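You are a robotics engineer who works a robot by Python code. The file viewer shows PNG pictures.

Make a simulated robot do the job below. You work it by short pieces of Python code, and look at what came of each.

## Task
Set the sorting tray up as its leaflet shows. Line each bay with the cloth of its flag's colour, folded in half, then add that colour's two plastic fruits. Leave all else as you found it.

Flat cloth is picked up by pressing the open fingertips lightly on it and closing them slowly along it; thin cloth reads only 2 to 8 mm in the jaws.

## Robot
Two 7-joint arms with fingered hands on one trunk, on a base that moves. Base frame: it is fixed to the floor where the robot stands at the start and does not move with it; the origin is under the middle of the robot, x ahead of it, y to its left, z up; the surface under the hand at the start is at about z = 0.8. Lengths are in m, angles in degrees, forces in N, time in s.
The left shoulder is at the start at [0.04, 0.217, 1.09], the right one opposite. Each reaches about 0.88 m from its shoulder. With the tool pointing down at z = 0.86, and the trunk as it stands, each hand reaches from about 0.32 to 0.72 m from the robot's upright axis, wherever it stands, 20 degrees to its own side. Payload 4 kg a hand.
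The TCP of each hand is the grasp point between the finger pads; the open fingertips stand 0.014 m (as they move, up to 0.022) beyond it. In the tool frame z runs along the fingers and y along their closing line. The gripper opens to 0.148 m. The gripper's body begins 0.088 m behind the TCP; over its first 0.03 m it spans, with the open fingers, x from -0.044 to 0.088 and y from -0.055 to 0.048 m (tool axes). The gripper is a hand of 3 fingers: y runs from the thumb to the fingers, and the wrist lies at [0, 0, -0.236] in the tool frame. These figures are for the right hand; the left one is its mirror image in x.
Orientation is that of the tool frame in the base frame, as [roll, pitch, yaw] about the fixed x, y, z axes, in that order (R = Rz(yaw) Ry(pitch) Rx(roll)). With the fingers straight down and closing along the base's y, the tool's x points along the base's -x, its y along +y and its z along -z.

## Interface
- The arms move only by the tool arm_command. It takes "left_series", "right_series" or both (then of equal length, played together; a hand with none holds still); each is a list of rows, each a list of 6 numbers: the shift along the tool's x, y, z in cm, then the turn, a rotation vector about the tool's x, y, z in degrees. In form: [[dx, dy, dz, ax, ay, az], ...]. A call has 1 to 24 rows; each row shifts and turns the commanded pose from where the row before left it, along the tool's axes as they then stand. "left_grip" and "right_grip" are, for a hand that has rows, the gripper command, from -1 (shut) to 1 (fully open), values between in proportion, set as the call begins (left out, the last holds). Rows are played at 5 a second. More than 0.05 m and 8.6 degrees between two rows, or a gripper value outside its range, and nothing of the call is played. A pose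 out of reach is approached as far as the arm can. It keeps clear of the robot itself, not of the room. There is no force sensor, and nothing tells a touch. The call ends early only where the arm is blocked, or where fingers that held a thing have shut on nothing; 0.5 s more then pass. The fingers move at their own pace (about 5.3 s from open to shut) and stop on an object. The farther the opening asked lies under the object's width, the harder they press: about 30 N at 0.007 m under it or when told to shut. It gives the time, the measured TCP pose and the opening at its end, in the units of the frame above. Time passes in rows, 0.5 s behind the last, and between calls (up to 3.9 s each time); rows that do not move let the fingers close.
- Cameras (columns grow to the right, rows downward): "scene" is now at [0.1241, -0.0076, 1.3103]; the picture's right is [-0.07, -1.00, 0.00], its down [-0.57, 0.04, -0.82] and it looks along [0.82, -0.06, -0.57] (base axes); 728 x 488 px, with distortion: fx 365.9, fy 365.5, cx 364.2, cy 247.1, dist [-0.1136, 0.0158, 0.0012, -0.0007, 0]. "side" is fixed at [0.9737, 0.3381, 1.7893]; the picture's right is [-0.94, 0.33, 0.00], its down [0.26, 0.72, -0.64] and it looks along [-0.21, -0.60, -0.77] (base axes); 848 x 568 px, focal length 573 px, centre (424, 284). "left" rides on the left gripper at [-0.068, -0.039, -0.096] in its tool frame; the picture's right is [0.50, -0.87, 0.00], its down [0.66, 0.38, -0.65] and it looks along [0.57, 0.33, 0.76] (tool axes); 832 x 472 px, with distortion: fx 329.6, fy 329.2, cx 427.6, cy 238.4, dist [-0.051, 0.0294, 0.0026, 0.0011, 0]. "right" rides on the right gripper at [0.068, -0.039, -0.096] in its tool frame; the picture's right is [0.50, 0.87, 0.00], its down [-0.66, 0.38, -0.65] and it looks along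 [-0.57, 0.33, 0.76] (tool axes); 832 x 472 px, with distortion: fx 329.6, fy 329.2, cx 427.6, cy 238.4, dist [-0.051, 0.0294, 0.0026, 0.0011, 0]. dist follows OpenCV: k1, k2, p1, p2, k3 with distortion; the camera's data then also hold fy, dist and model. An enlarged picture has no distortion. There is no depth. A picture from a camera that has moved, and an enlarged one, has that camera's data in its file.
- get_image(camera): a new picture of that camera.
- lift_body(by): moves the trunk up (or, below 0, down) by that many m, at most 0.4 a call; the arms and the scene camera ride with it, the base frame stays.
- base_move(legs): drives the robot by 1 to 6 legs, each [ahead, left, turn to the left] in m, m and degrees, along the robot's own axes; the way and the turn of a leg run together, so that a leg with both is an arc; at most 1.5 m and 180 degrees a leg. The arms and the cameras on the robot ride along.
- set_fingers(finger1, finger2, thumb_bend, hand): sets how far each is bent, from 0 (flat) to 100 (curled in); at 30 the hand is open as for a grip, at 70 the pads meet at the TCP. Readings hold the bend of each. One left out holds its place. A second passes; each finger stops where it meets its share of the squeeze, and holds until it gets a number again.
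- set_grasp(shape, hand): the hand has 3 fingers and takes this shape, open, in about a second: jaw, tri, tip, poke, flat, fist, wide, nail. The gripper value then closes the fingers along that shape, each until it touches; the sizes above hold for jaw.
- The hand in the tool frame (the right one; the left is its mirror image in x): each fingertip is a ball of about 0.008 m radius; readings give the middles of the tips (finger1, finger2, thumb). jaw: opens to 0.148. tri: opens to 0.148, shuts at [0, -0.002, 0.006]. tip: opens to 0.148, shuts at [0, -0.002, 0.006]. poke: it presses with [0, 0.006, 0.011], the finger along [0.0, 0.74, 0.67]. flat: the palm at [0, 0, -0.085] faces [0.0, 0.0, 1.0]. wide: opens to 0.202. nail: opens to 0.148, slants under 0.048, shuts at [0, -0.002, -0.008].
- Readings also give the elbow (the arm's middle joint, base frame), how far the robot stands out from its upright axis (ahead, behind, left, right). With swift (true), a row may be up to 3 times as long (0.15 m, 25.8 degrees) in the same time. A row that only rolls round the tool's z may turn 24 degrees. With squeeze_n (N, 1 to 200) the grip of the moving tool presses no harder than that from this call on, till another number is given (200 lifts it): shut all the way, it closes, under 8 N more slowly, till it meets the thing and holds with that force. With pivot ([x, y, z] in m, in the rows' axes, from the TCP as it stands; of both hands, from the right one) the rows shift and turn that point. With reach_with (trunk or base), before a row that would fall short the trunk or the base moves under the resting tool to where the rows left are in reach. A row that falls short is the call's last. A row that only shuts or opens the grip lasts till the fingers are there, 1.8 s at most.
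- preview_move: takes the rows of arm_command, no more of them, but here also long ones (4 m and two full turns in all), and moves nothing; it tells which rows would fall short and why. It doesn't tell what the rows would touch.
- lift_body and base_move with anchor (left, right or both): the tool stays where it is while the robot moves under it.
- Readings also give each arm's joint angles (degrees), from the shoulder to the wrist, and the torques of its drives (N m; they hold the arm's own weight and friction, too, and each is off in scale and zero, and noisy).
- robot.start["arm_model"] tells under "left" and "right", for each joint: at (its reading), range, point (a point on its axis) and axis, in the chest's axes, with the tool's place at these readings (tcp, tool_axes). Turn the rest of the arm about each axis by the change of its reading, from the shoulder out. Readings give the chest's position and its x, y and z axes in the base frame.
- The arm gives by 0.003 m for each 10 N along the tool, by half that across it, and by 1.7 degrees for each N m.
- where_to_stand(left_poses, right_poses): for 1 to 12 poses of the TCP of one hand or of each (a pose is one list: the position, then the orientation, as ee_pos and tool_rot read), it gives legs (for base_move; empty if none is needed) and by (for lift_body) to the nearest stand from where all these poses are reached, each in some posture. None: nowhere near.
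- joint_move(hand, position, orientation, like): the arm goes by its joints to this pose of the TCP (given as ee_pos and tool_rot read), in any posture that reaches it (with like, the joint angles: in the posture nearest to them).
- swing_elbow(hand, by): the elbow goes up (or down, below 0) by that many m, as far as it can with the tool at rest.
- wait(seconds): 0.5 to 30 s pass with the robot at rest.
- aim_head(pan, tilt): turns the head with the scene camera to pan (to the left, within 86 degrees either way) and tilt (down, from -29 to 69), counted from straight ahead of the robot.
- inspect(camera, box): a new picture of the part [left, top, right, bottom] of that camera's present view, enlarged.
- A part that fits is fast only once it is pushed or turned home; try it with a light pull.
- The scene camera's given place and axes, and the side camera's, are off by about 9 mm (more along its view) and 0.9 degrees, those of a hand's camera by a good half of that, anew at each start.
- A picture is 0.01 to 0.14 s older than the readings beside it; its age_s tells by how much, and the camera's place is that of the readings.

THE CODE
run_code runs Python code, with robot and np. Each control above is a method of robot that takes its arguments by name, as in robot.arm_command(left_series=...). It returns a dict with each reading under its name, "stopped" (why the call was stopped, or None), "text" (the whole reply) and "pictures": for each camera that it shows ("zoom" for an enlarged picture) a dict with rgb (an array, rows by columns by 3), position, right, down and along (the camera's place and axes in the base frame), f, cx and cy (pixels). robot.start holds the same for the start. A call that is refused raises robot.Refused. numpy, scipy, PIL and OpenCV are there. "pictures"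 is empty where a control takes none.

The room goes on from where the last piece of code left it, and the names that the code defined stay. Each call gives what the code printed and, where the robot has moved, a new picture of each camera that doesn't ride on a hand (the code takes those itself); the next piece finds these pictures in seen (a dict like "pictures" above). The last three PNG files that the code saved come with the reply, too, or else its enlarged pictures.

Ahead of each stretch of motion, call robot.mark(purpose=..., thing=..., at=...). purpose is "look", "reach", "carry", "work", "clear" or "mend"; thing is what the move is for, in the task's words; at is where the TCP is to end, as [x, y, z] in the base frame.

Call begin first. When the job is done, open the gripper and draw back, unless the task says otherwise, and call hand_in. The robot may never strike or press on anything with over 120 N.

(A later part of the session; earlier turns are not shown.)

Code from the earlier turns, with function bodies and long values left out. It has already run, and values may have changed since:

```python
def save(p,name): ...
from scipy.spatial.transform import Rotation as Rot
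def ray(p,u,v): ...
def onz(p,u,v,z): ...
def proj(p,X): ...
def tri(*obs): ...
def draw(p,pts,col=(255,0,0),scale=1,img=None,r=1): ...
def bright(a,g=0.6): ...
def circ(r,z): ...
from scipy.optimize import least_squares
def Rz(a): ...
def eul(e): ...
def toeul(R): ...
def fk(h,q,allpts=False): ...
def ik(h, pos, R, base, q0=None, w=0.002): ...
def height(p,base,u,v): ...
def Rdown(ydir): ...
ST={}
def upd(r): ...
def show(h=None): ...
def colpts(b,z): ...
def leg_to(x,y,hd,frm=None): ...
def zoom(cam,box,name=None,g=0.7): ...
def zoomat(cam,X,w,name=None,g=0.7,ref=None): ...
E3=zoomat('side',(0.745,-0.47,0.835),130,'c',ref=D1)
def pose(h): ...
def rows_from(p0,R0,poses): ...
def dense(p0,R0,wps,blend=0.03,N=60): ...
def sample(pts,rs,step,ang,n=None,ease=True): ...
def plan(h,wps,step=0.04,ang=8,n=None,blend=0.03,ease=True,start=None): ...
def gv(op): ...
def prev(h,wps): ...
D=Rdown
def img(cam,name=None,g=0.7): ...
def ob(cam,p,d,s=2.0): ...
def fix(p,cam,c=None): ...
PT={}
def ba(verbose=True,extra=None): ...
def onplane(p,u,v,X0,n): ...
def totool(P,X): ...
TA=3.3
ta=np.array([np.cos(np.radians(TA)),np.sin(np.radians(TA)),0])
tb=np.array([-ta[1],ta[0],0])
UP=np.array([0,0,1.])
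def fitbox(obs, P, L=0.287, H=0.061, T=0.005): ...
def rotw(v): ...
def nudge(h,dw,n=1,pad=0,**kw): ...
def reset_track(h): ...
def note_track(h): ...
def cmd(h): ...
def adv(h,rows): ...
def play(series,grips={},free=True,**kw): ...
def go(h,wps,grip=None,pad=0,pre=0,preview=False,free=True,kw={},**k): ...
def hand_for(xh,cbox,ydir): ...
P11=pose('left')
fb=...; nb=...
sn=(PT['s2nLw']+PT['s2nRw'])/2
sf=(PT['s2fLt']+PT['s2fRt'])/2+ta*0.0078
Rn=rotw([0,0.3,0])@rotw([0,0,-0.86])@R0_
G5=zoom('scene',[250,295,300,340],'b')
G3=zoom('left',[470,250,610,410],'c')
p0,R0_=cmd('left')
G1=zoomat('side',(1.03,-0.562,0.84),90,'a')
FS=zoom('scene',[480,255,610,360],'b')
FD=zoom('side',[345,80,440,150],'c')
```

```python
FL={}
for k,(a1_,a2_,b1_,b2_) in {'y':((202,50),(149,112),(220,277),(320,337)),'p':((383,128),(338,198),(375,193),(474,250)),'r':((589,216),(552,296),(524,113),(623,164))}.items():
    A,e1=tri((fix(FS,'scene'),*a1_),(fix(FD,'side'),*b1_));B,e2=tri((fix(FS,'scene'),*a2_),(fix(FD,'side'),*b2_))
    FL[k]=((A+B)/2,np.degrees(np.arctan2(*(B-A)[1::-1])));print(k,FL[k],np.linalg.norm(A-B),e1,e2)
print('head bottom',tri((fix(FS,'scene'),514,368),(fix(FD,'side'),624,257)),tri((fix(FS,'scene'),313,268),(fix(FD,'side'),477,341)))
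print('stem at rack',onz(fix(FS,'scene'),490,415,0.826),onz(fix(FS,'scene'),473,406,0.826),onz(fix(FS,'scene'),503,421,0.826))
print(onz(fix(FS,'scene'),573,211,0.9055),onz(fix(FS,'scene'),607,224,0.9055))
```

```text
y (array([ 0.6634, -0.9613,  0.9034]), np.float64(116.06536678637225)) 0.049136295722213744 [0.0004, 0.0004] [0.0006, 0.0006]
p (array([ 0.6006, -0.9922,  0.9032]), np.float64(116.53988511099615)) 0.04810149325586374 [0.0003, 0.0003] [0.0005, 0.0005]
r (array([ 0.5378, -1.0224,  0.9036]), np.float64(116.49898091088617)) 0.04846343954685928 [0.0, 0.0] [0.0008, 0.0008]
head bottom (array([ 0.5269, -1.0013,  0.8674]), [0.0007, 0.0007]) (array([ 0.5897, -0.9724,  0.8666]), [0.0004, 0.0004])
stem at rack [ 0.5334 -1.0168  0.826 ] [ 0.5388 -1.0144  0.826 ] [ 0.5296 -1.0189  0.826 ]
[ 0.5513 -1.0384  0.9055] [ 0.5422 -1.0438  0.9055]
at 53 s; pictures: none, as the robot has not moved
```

```python
robot.mark(purpose='clear',thing='divider in the right slot',at=[0.894,-0.566,0.93])
p0,R0_=cmd('left')
go('left',[(p0+UP*0.0035,R0_)],grip=gv(0.05),n=1,pad=2)
def dirv(a): return np.array([np.cos(np.radians(a)),np.sin(np.radians(a)),0])
def flag_grasp(k):
    c,a=FL[k];yd=a+90
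    return np.r_[c[:2],0.8915]+dirv(yd)*0.0043,D(yd)
gp,gR=flag_grasp('r')
robot.mark(purpose='reach',thing='red flag',at=list(map(float,gp)))
p0,R0_=cmd('left')
wps=[(p0+UP*0.06,R0_),((0.70,-0.76,0.96),D(140)),(gp+UP*0.075,gR),(gp+UP*0.042,gR)]
go('left',wps,step=0.046,ang=8.2,blend=0.03,preview=True)
go('left',wps,step=0.046,ang=8.2,blend=0.03)
H12=img('left','a');P12=pose('left')
print(proj(fix(H12,'left'),[FL['r'][0]+dirv(FL['r'][1])*s for s in(-0.024,0.024)]))
K2=zoomat('side',(0.89,-0.47,0.84),230,'b')
show('left')
```

```text
left rows 3 at [ 0.8939 -0.5661  0.8551] meas-cmd mm [-0.8 -0.1  0.1] deg [-0.08 -0.1   0.14] open 0.0478
17 every row is in reach
left rows 17 at [ 0.5327 -1.0249  0.9348] meas-cmd mm [-1.3 -0.6  1.3] deg [-0.04  0.31  0.1 ] open 0.0502
[[459.6917 213.5671]
 [404.6495 126.7655]]
t 57.9
robot x, y, heading [0.2286, -0.4969, -80.7]
chest position [0.2287, -0.4974, 1.0892]
left_ee_pos [0.5327, -1.0249, 0.9348]
left_tool_rot [179.7, 0.1, -63.4]
left_opening 0.0502
left_joint angles [92.3, 33.1, -77.8, 79.4, -137.4, 129.6, 107.0]
left_elbow [0.672, -0.786, 1.109]
at 58 s; pictures: scene, side, a.png, b.png
```

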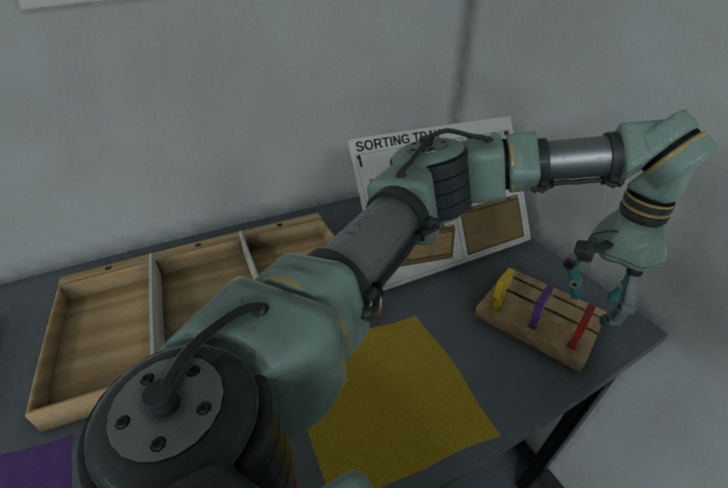

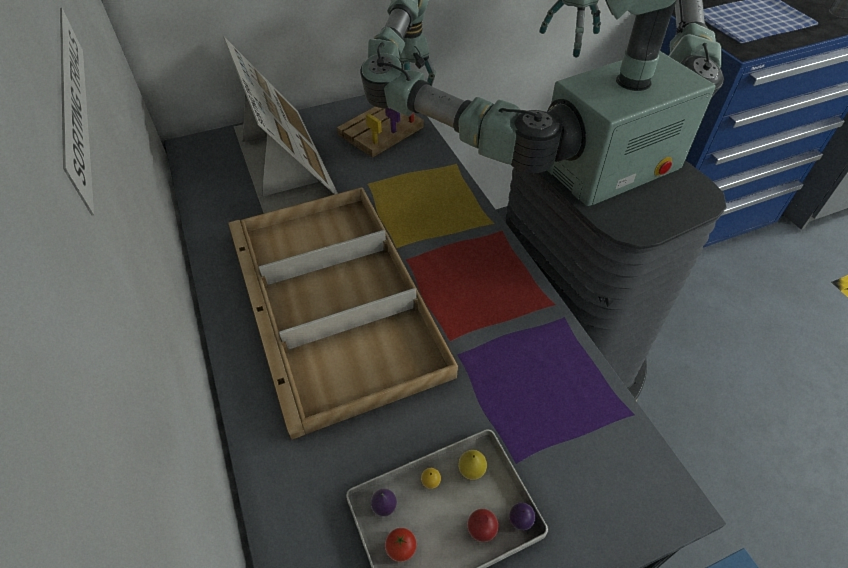

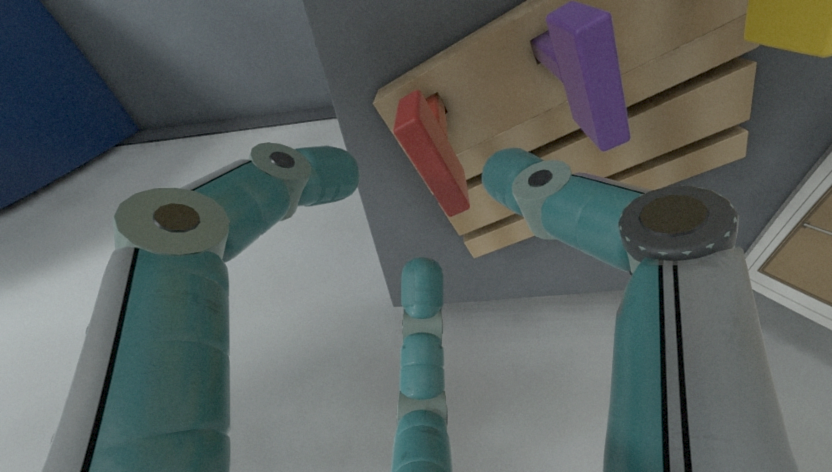

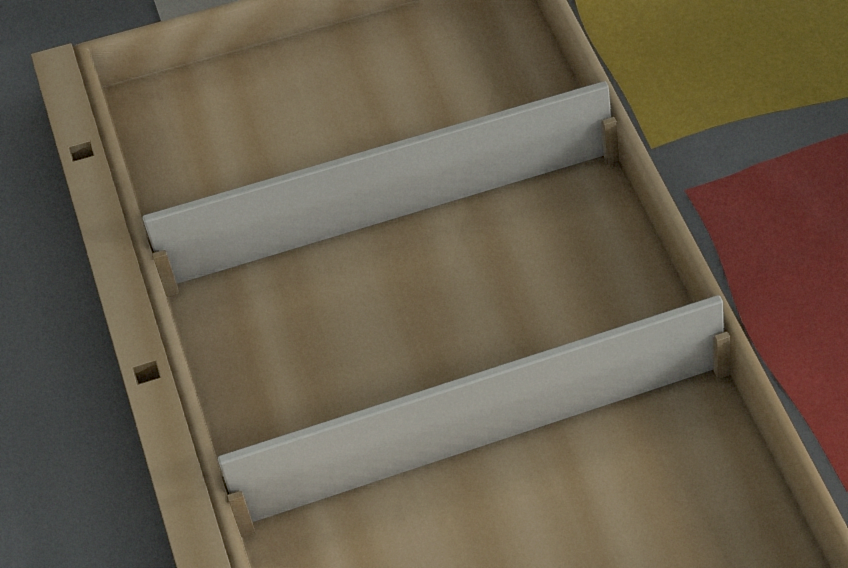

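```python
go('left',[(gp,gR)],step=0.018)
go('left',[(gp,gR)],grip=-1,n=1,pad=8,free=False)
print(ST['left_fingertips'])
robot.mark(purpose='carry',thing='red flag to the left hole',at=[1.043,-0.279,0.91])
go('left',[(gp+UP*0.04,gR)],step=0.014,ease=False)
print(ST['left_fingertips'])
P13=pose('left')
HF=zoom('left',[330,110,530,290],'a')
SF=zoomat('scene',gp+UP*0.01,110,'b')
DF=zoomat('side',gp+UP*0.0,80,'c')
```

```text
left rows 4 at [ 0.5346 -1.0239  0.8913] meas-cmd mm [ 0.6  0.4 -0.2] deg [0.   0.22 0.  ] open 0.0502
left rows 9 at [ 0.5345 -1.0239  0.8912] meas-cmd mm [ 0.5  0.4 -0.3] deg [-0.04  0.31  0.  ] open 0.0162
[[-0.0051, 0.0047, 0.0025], [0.005, 0.0054, 0.0026], [0.0, -0.016, 0.0039]]
left rows 3 at [ 0.5346 -1.0239  0.9315] meas-cmd mm [0.6 0.4 0. ] deg [-0.04  0.31  0.  ] open 0.0162
[[-0.0051, 0.0047, 0.0025], [0.005, 0.0054, 0.0026], [0.0, -0.016, 0.0039]]
at 65 s; pictures: scene, side, a.png, b.png, c.png
```

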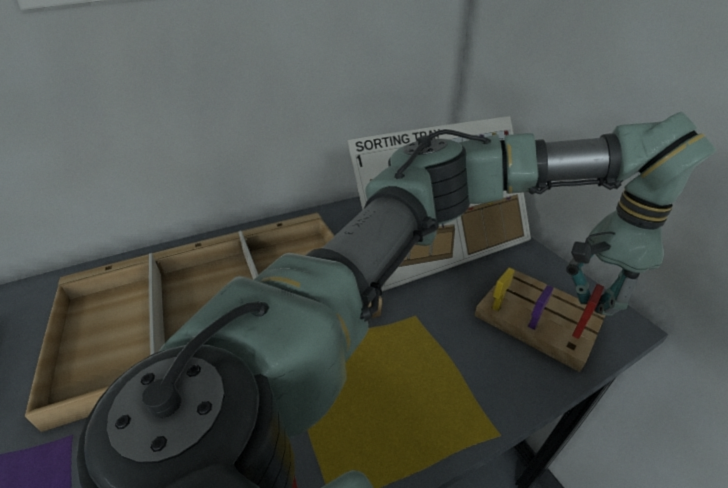

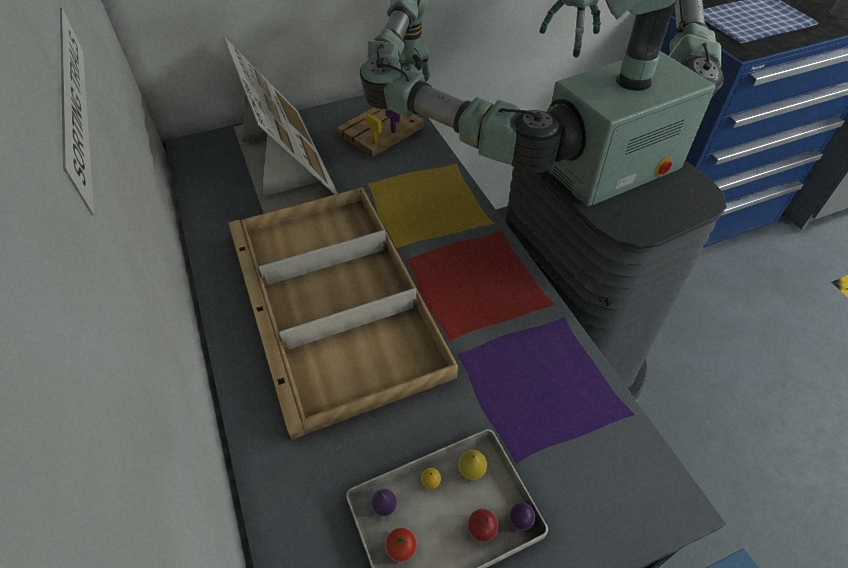

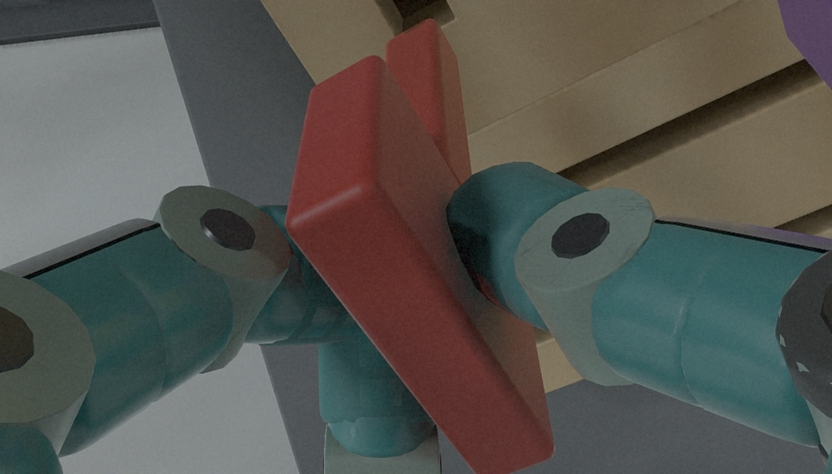

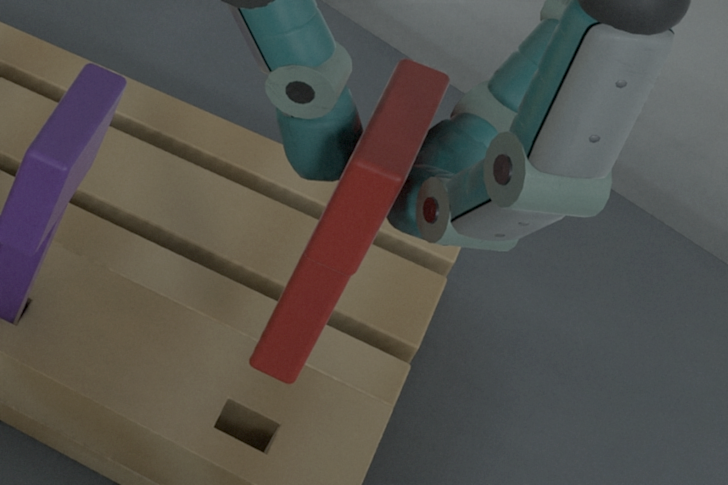

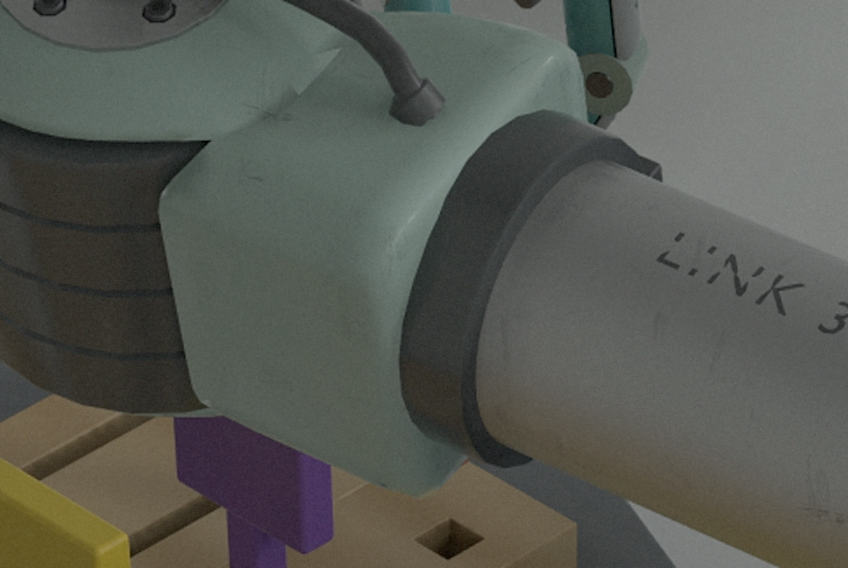

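```python
def fitflag(obs,P,Ls=None):
    # frame: origin top centre; x width, y thickness, z down
    def pt(kind,sx,sy,x):
        if kind=='t': return np.array([sx*0.0243,sy*0.0045,0.0004])
        if kind=='h': return np.array([sx*0.0243,sy*0.0045,0.0365])
        return np.array([sx*0.0045,sy*0.0045,x[6]-0.0004])
    def f(x):
        R=P[1]@Rot.from_rotvec(x[3:6]).as_matrix();c=P[0]+P[1]@x[:3];res=[]
        for cam,p,(k,sx,sy),uv in obs: res.append((proj(fix(p,cam),c+R@pt(k,sx,sy,x))[0]-uv)/3)
        return np.concatenate(res+[[(x[6]-(Ls or 0.097))/(0.0005 if Ls else 0.01)],x[3:6]/0.08,(x[:3]-[0,-0.005,-0.012])/0.004])
    x=least_squares(f,[0,-0.005,-0.012,0,0,0,0.097],x_scale=0.01).x
    tip=x[:3]+Rot.from_rotvec(x[3:6]).as_matrix()@[0,0,x[6]]
    print('top',x[:3]*1000,'rot',np.degrees(x[3:6]),'len',x[6],'tip',tip*1000,'res',(f(x)[:-7]*3).round(0))
    return x,tip
xf,tip=fitflag([('left',HF,('t',-1,1),(285,222)),('left',HF,('t',1,-1),(555,455)),('left',HF,('h',-1,1),(312,88)),('left',HF,('h',-1,-1),(380,54)),('left',HF,('s',-1,1),(386,40)),('left',HF,('s',-1,-1),(433,17)),
 ('scene',SF,('t',1,-1),(403,58)),('scene',SF,('t',1,1),(450,75)),('scene',SF,('s',-1,-1),(249,366)),('scene',SF,('s',-1,1),(293,384))],P13)
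for k in '123': PT['H'+k]=np.mean([PT['h'+k+s] for s in('NL','NR','FL','FR')],0);print(PT['H'+k])
def flag_hover(xf,tip,hole,dz):
    R=D(180+TA)@Rot.from_rotvec(xf[3:6]).as_matrix().T
    return hole+UP*dz-R@tip,R
hp,hR=flag_hover(xf,tip,PT['H1'],0.006);print(hp,toeul(hR))
p0,R0_=cmd('left')
wps=[(p0+UP*0.05,R0_),((0.66,-0.72,0.99),D(198)),((0.90,-0.37,0.985),hR),(hp+UP*0.025,hR),(hp,hR)]
go('left',wps,step=0.046,blend=0.04,preview=True)
```

```text
top [ -0.2864  -6.0463 -14.3196] rot [-0.4948  0.3042 -0.3545] len 0.09601053286383056 tip [ 0.2258 -5.2188 81.686 ] res [  5.   3.  -5.   1.   3.  -4. -10.  -2.   5.   2.  -4.   3.   2.  -1.  -6.  -3.   2.   1.  -6.  -0.]
[ 1.0442 -0.2788  0.847 ]
[ 1.0553 -0.4651  0.846 ]
[ 1.0664 -0.6512  0.8455]
[ 1.0383 -0.2793  0.9347] [-179.5061    0.3057  -87.0532]
23 every row is in reach
at 65 s; pictures: scene, side
```

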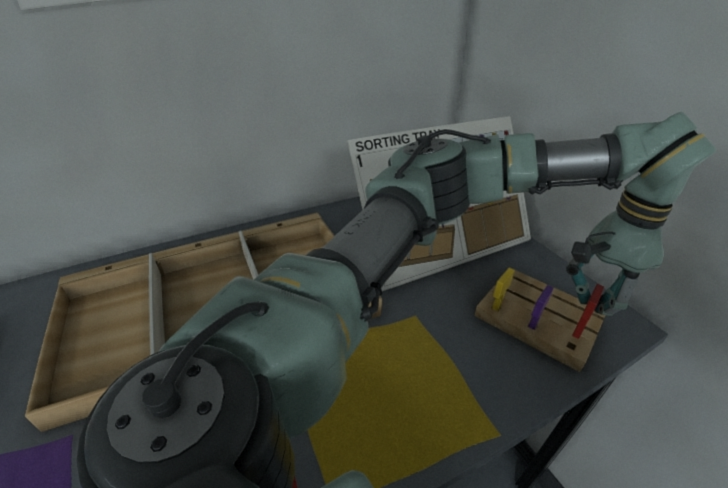

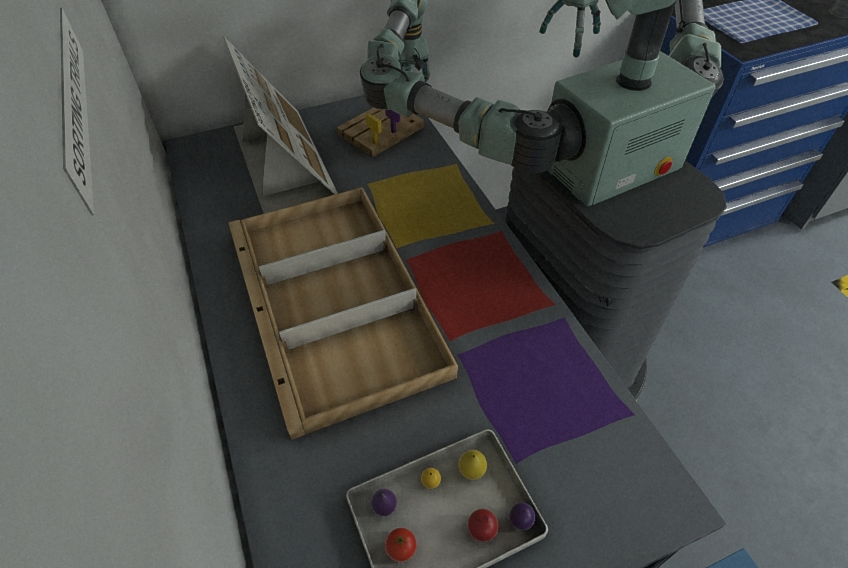

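```python
go('left',wps,step=0.046,blend=0.04)
show('left')
P14=pose('left')
HF=zoom('left',[330,90,530,290],'a')
SF=zoomat('scene',PT['H1']+UP*0.02,80,'b')
DF=zoomat('side',PT['H1']+UP*0.02,80,'c')
```

```text
left rows 23 at [ 1.0387 -0.279   0.9332] meas-cmd mm [ 0.4  0.3 -1.5] deg [ 0.09 -0.   -0.05] open 0.0162
t 71.2
robot x, y, heading [0.2286, -0.4969, -80.7]
chest position [0.2302, -0.494, 1.0893]
left_ee_pos [1.0387, -0.279, 0.9332]
left_tool_rot [-179.5, 0.4, -87.1]
left_opening 0.0162
left_joint angles [71.0, 118.1, -77.3, 36.1, -120.1, 115.4, -35.4]
left_elbow [0.758, -0.308, 1.144]
at 71 s; pictures: scene, side, a.png, b.png, c.png
```

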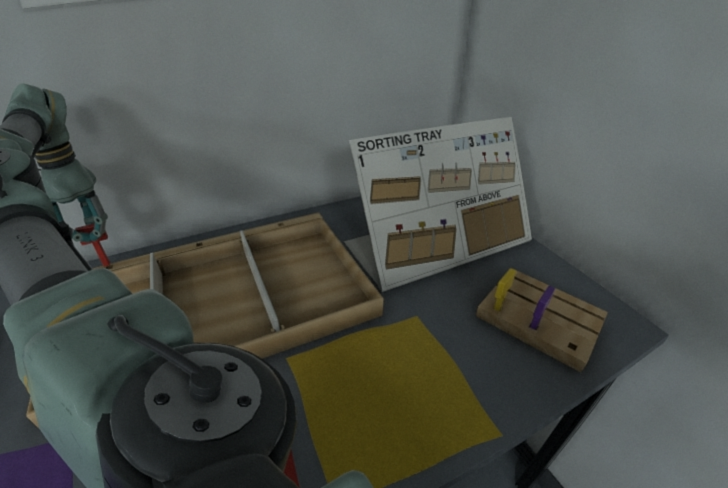

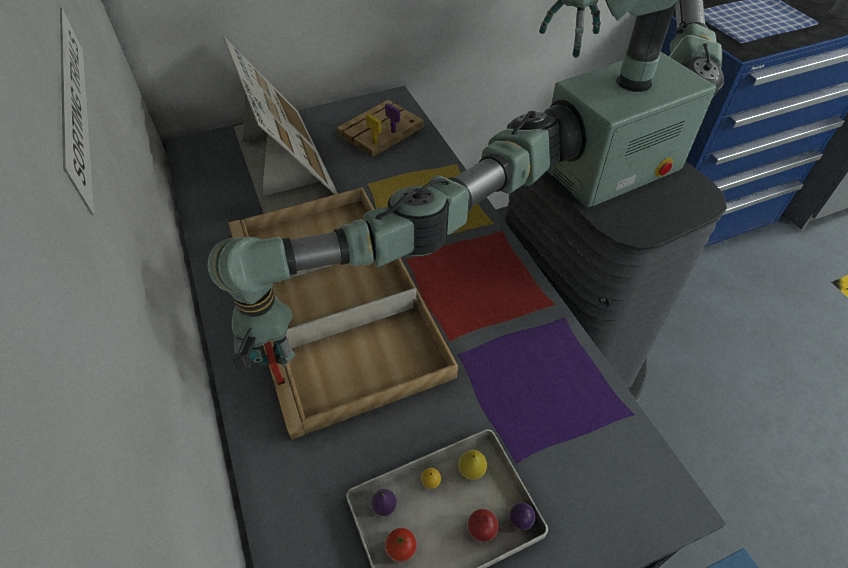

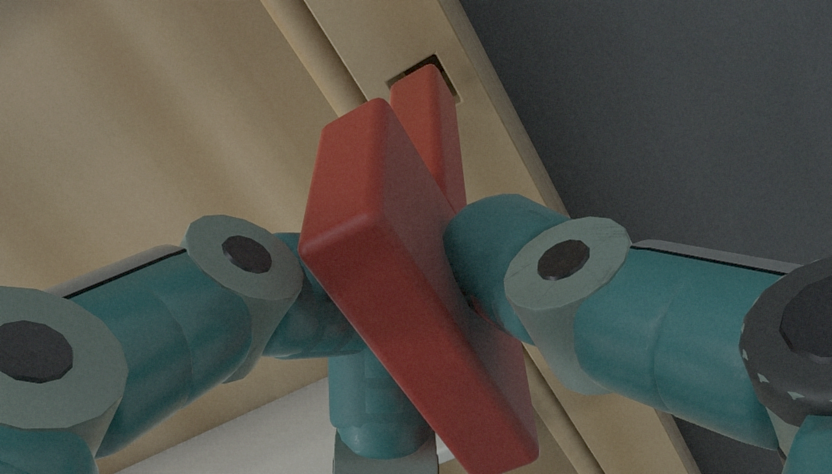

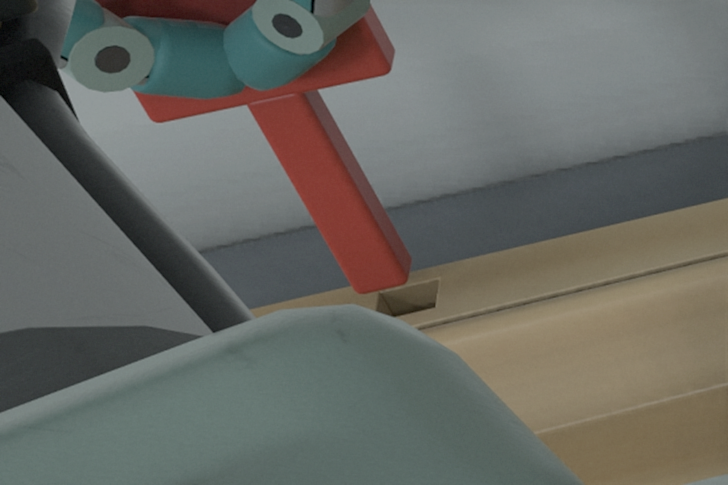

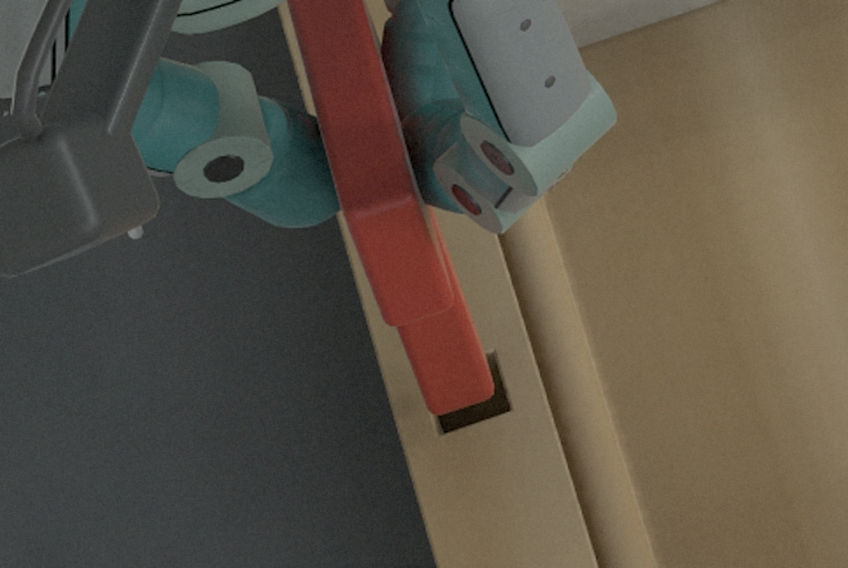

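```python
HC_={'NL':(-1,1),'NR':(-1,-1),'FL':(1,1),'FR':(1,-1)}
SC_={'NL':(-1,1),'NR':(-1,-1),'FL':(1,1),'FR':(1,-1)}
def rel(hole,views):
    res0=[]
    for cam,p,hc,sc in views:
        q=fix(p,cam)
        sh=np.mean([np.array(uv)-proj(q,hole+(ta*HC_[k][0]+tb*HC_[k][1])*0.0066)[0] for k,uv in hc.items()],0)
        res0.append((q,sh,sc));print(cam,'shift px',sh.round(1))
    def f(x): return np.concatenate([proj(q,hole+x+(ta*SC_[k][0]+tb*SC_[k][1])*0.0047)[0]+sh-np.array(uv) for q,sh,sc in res0 for k,uv in sc.items()])
    s=least_squares(f,[0,0,0.005],x_scale=1e-3);print('tip-hole mm',s.x*1000,'res',s.fun.round(0));return s.x
e=rel(PT['H1'],[('side',DF,{'FL':(440,435),'NL':(512,411),'NR':(495,349)},{'FL':(431,416),'NL':(495,398)}),
 ('scene',SF,{'FL':(379,293),'FR':(440,277),'NR':(435,307)},{'NL':(356,293),'NR':(408,283),'FR':(412,260)}),
 ('left',HF,{'NL':(385,81),'FL':(435,52),'FR':(462,100)},{'NL':(390,85),'FL':(433,62)})])
```

```text
side shift px [ 0.  -0.3]
scene shift px [0.3 0.1]
left shift px [3.6 4.2]
tip-hole mm [0.937  2.5035 7.2464] res [ 6. -1. -6. -1.  5.  0. -4.  0. -4.  3.  5. -1. -2.  1.]
at 71 s; pictures: none, as the robot has not moved
```

```python
def rel(hole,views,hs=0.0066):
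    res0=[]
    for cam,p,hc,sc in views:
        q=fix(p,cam)
        d=[np.array(uv)-proj(q,hole+(ta*HC_[k][0]+tb*HC_[k][1])*hs)[0] for k,uv in hc.items()]
        sh=np.mean(d,0)
        res0.append((q,sh,sc));print(cam,'shift px',sh.round(1),(d-sh).round(0).ravel())
    def f(x): return np.r_[np.concatenate([proj(q,hole+x[:3]+(ta*SC_[k][0]+tb*SC_[k][1])*x[3])[0]+sh-np.array(uv) for q,sh,sc in res0 for k,uv in sc.items()]),(x[3]-0.0056)/0.0002]
    s=least_squares(f,[0,0,0.005,0.0056],x_scale=1e-3);print('tip-hole mm',s.x*1000,'res',s.fun.round(0));return s.x[:3]
V=[('side',DF,{'FL':(440,435),'NL':(512,411),'NR':(495,349)},{'FL':(431,416),'NL':(495,398)}),
 ('scene',SF,{'FL':(379,293),'FR':(440,277),'NR':(435,307)},{'NL':(356,293),'NR':(408,283),'FR':(412,260)}),
 ('left',HF,{'NL':(385,81),'FL':(435,52),'FR':(462,100)},{'NL':(390,85),'FL':(433,62)})]
e=rel(PT['H1'],V);rel(PT['H1'],V[:2]);rel(PT['H1'],V[1:])
SF2=zoomat('scene',PT['H1']+UP*0.006,36,'b')
HF2=zoom('left',[385,95,475,155],'a')
DF2=zoomat('side',PT['H1']+UP*0.006,36,'c')
```

```text
side shift px [ 0.  -0.3] [ 0.  0. -1.  1.  0. -1.]
scene shift px [0.3 0.1] [-1.  1.  1. -1.  1.  0.]
left shift px [3.6 4.2] [-1.  0.  0.  0.  0. -0.]
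tip-hole mm [0.8568 2.2184 7.8356 5.5274] res [ 2.  1. -1. -2.  1.  1. -0. -1. -0. -2.  0.  0. -0. -2. -0.]
side shift px [ 0.  -0.3] [ 0.  0. -1.  1.  0. -1.]
scene shift px [0.3 0.1] [-1.  1.  1. -1.  1.  0.]
tip-hole mm [0.9205 2.2833 7.8017 5.5676] res [ 1.  2. -1. -1.  1.  1. -0. -1. -0. -2. -0.]
scene shift px [0.3 0.1] [-1.  1.  1. -1.  1.  0.]
left shift px [3.6 4.2] [-1.  0.  0.  0.  0. -0.]
tip-hole mm [0.7062 2.1829 7.8746 5.4854] res [ 2.  1. -1. -1. -0. -1. -0.  1. -1. -1. -1.]
at 71 s; pictures: b.png, a.png, c.png
```

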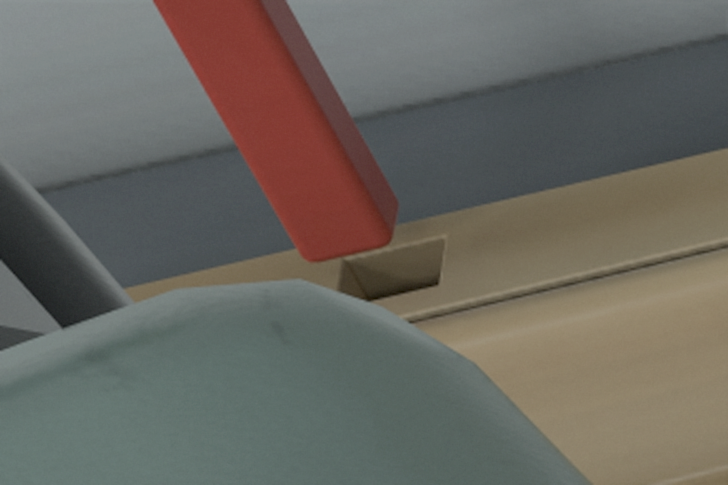

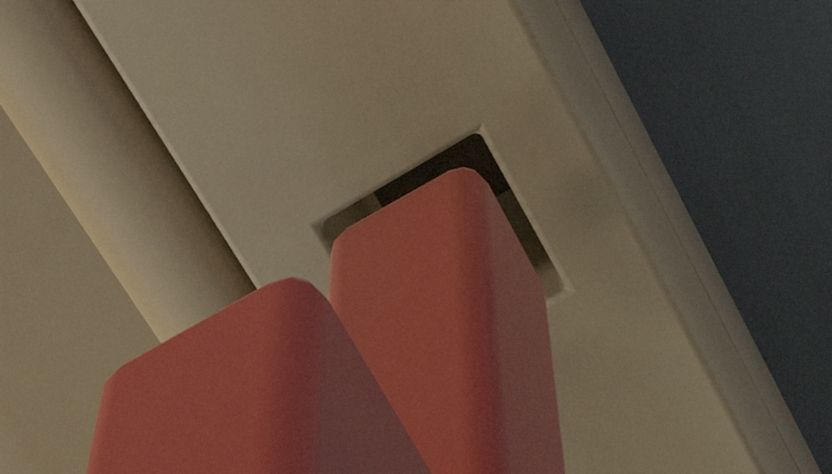

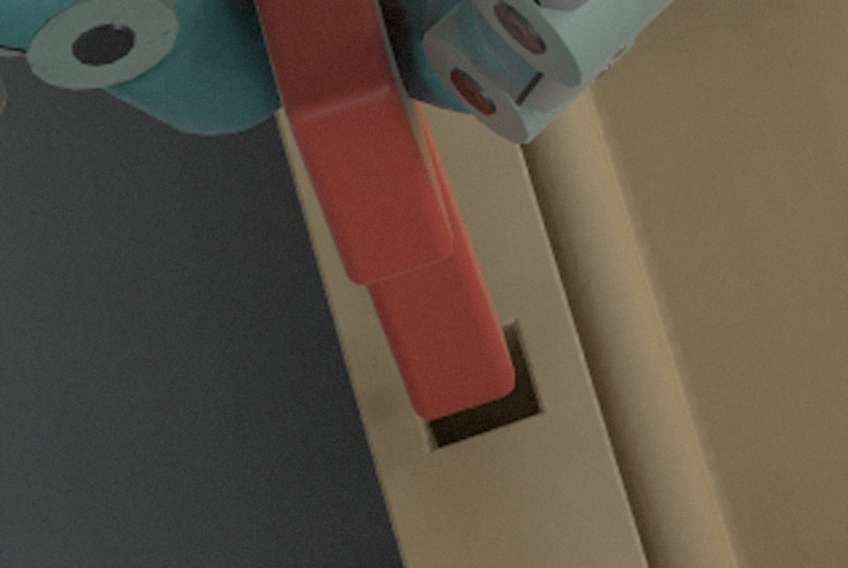

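```python
p0,R0_=cmd('left')
go('left',[(p0-e+UP*0.002,R0_)],n=2,free=False)
print((pose('left')[0]-P14[0])*1000)
SF2=zoomat('scene',PT['H1']+UP*0.006,36,'b')
HF2=zoom('left',[385,95,475,155],'a')
DF2=zoomat('side',PT['H1']+UP*0.006,36,'c')
```

```text
left rows 2 at [ 1.0377 -0.2816  0.928 ] meas-cmd mm [ 0.1 -0.1 -0.5] deg [ 0.1  -0.02  0.06] open 0.0162
[-1.  -2.6 -5.2]
at 72 s; pictures: scene, side, b.png, a.png, c.png
```

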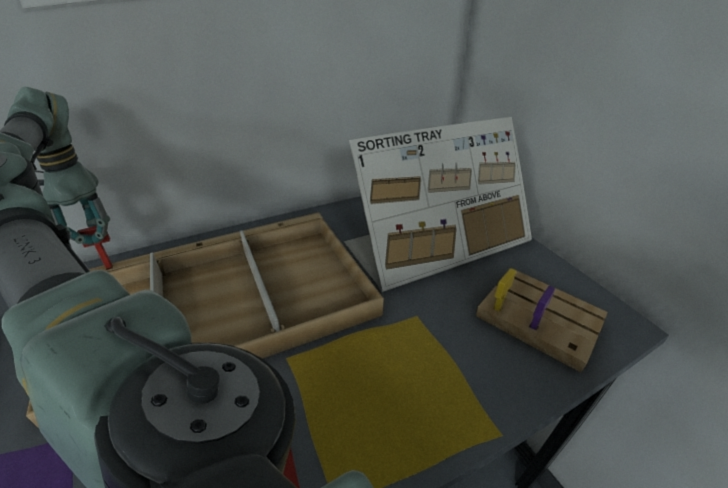

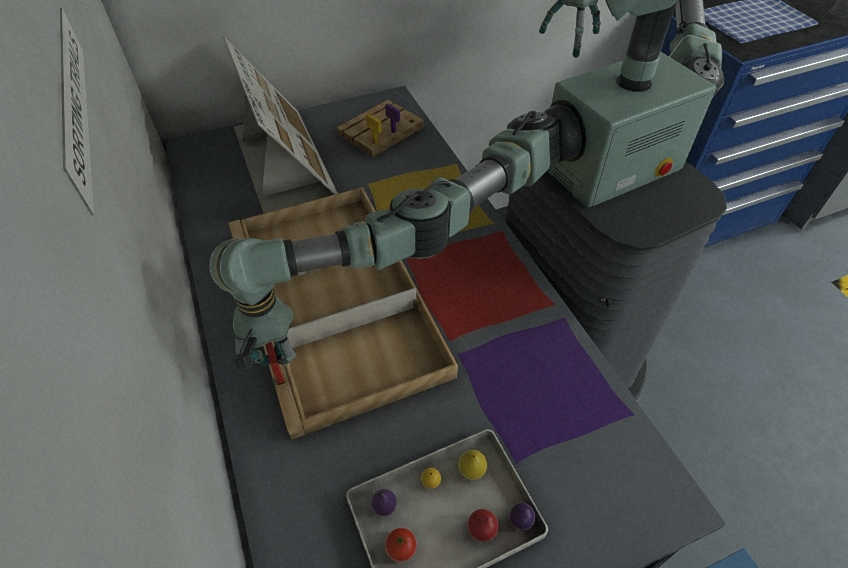

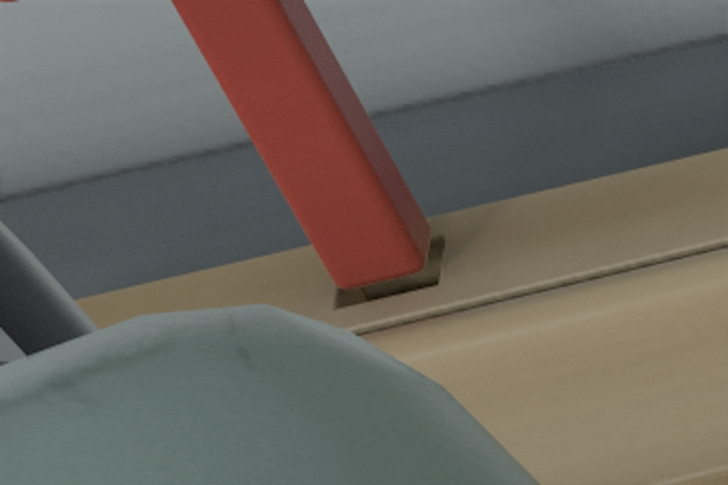

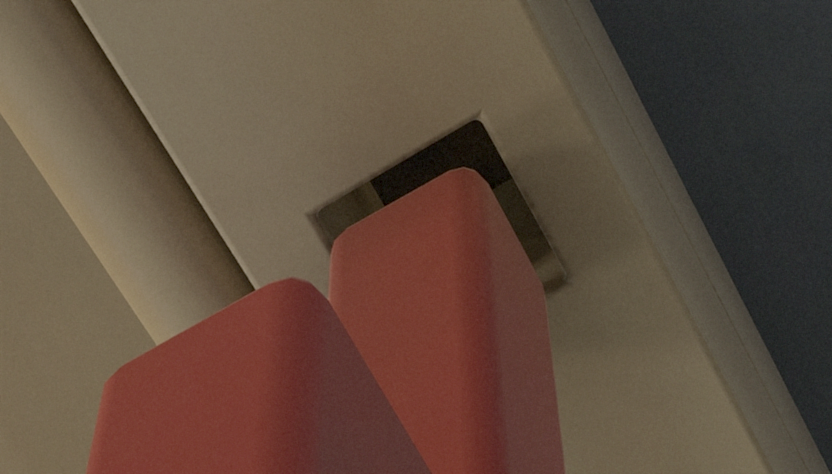

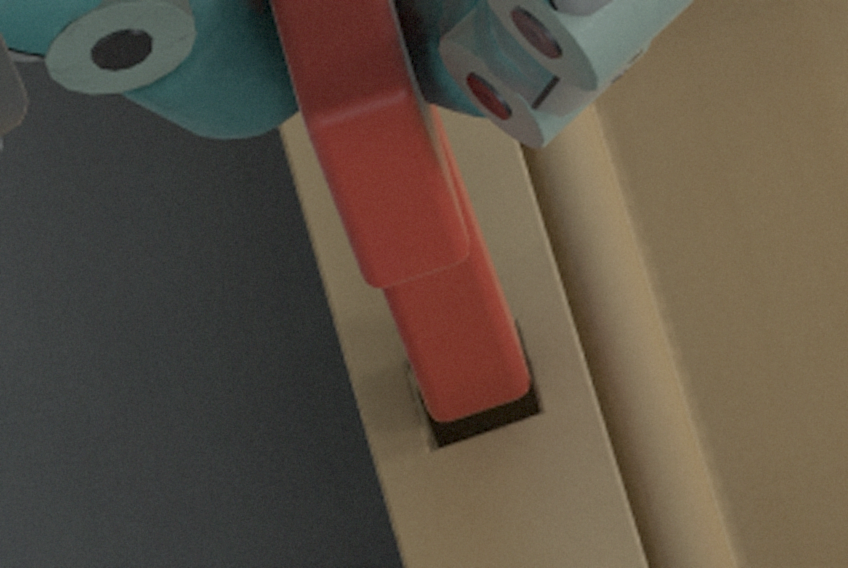

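```python
robot.mark(purpose='work',thing='push the red flag into the left hole',at=[1.038,-0.281,0.90])
p0,R0_=cmd('left')
go('left',[(p0+[0,0.0004,-0.010],R0_)],n=3,ease=False,free=False)
lag=lambda h:(pose(h)[0]-cmd(h)[0])[2]
print(ST['left_joint torques'])
if lag('left')<0.002:
    go('left',[(cmd('left')[0]-UP*0.016,R0_)],n=3,ease=False,free=False);print(ST['left_joint torques'])
SF2=zoomat('scene',PT['H1']+UP*0.02,80,'b')
HF2=zoom('left',[330,90,530,290],'a')
```

```text
left rows 3 at [ 1.0379 -0.2812  0.9177] meas-cmd mm [ 0.3 -0.1 -0.8] deg [ 0.1  -0.02 -0.04] open 0.0162
[-6.56, 6.97, 4.37, -1.01, 0.01, -0.06, 0.02]
left rows 3 at [ 1.038  -0.2815  0.9024] meas-cmd mm [ 0.4 -0.4 -0.1] deg [ 0.01 -0.03 -0.04] open 0.0162
[-6.39, 5.04, 3.98, -1.29, 0.1, -0.19, -0.03]
at 74 s; pictures: scene, side, b.png, a.png
```

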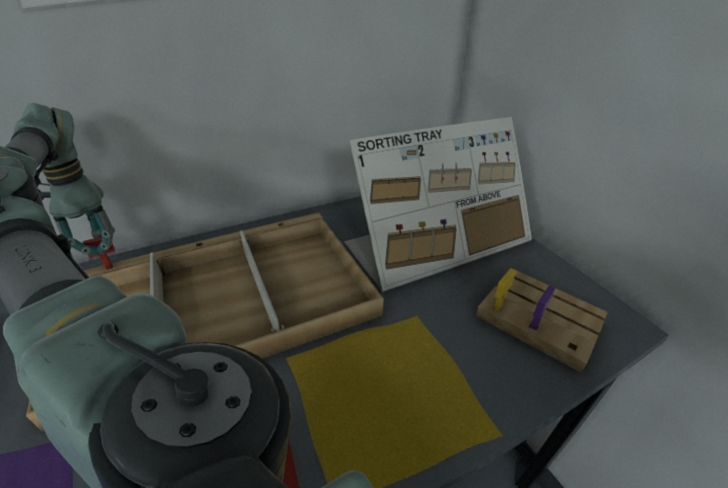

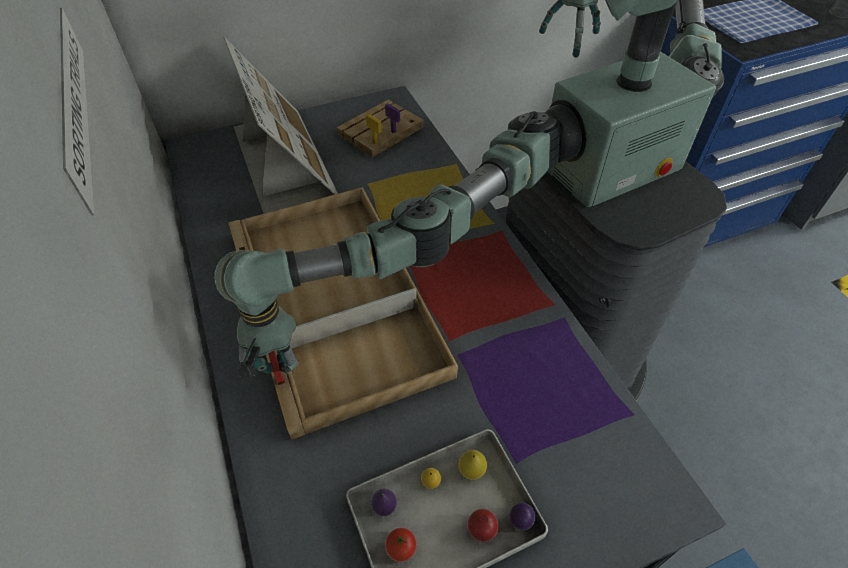

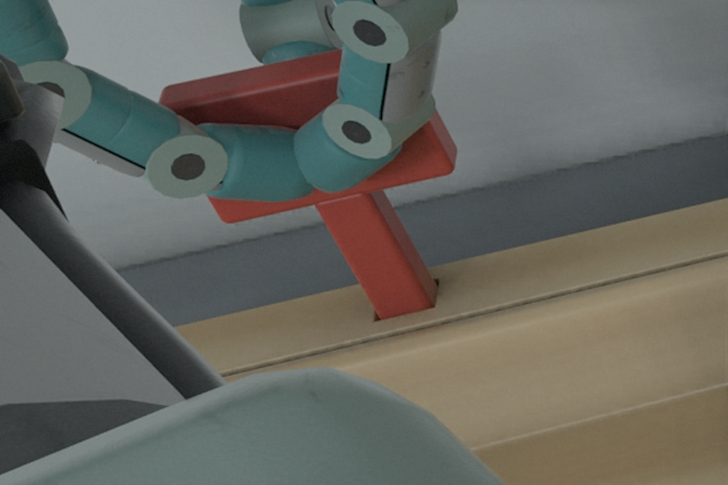

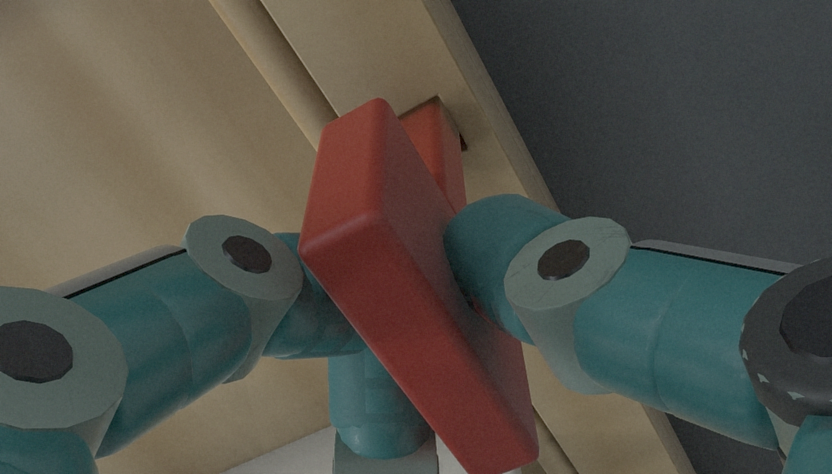

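```python
go('left',[(cmd('left')[0]-UP*0.007,R0_)],n=2,ease=False,free=False);print(ST['left_joint torques'])
SF2=zoomat('scene',PT['H1']+UP*0.02,80,'b')
HF2=zoom('left',[330,90,530,290],'a')
```

```text
left rows 2 at [ 1.0371 -0.2814  0.9004] meas-cmd mm [-0.5 -0.3  4.9] deg [ 0.02 -0.33 -0.04] open 0.0165
[-6.04, 3.3, 1.79, -1.0, 0.0, 0.17, -0.12]
at 75 s; pictures: scene, side, b.png, a.png
```

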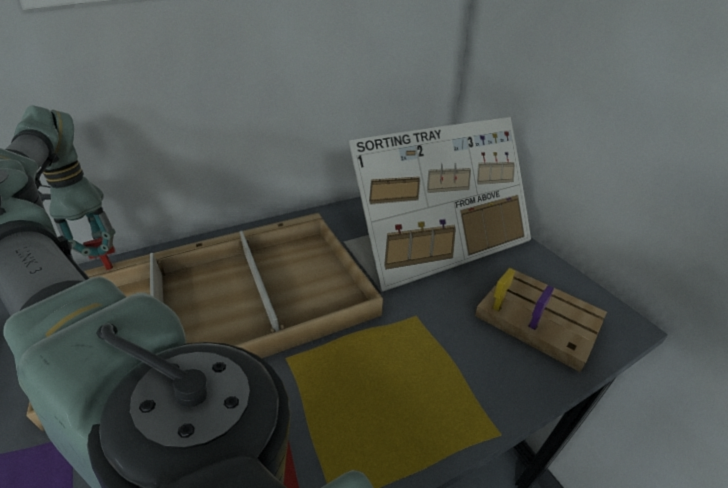

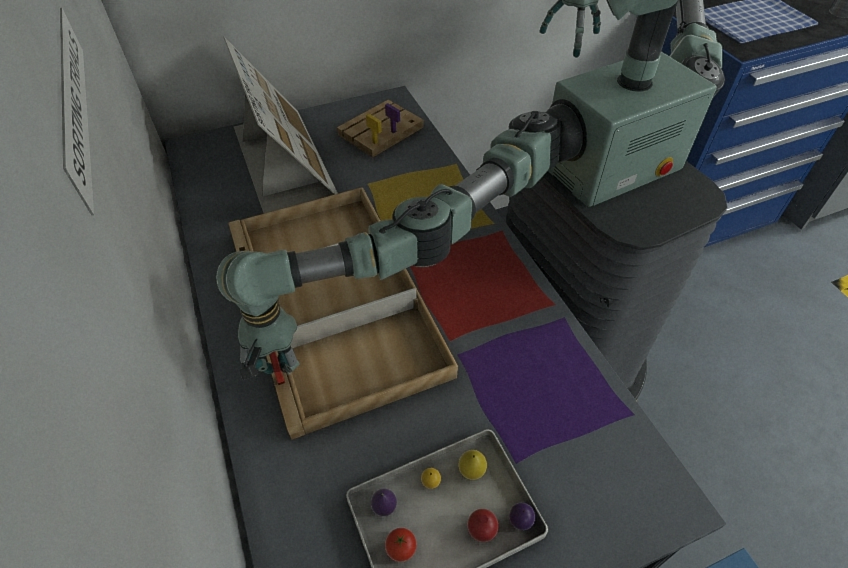

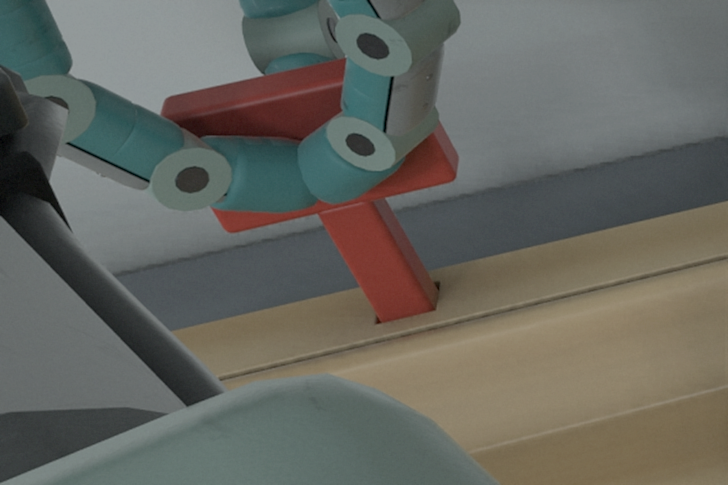

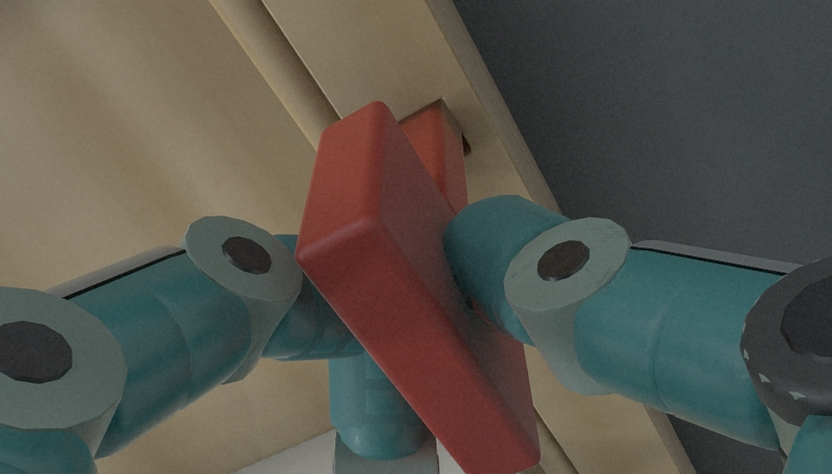

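```python
go('left',[(cmd('left')[0]-UP*0.004,R0_)],n=1,ease=False,free=False);print(ST['left_joint torques'])
SF2=zoomat('scene',PT['H1']+UP*0.02,80,'a')
robot.mark(purpose='work',thing='light pull on the red flag',at=[1.038,-0.281,0.903])
go('left',[(cmd('left')[0]+UP*0.0125,R0_)],n=3,ease=False,free=False);print(ST['left_joint torques'])
SF2=zoomat('scene',PT['H1']+UP*0.02,80,'b')
```

```text
left rows 1 at [ 1.0367 -0.2815  0.8998] meas-cmd mm [-0.9 -0.4  8.3] deg [ 0.03 -0.53 -0.05] open 0.017
[-4.12, 3.89, -0.74, -0.11, 0.01, 0.62, 0.0]
left rows 3 at [ 1.0375 -0.2807  0.9034] meas-cmd mm [-0.1  0.4 -0.6] deg [ 0.01 -0.03 -0.04] open 0.0166
[-7.29, 6.04, 4.33, -0.9, 0.05, 0.01, -0.16]
at 77 s; pictures: scene, side, a.png, b.png
```

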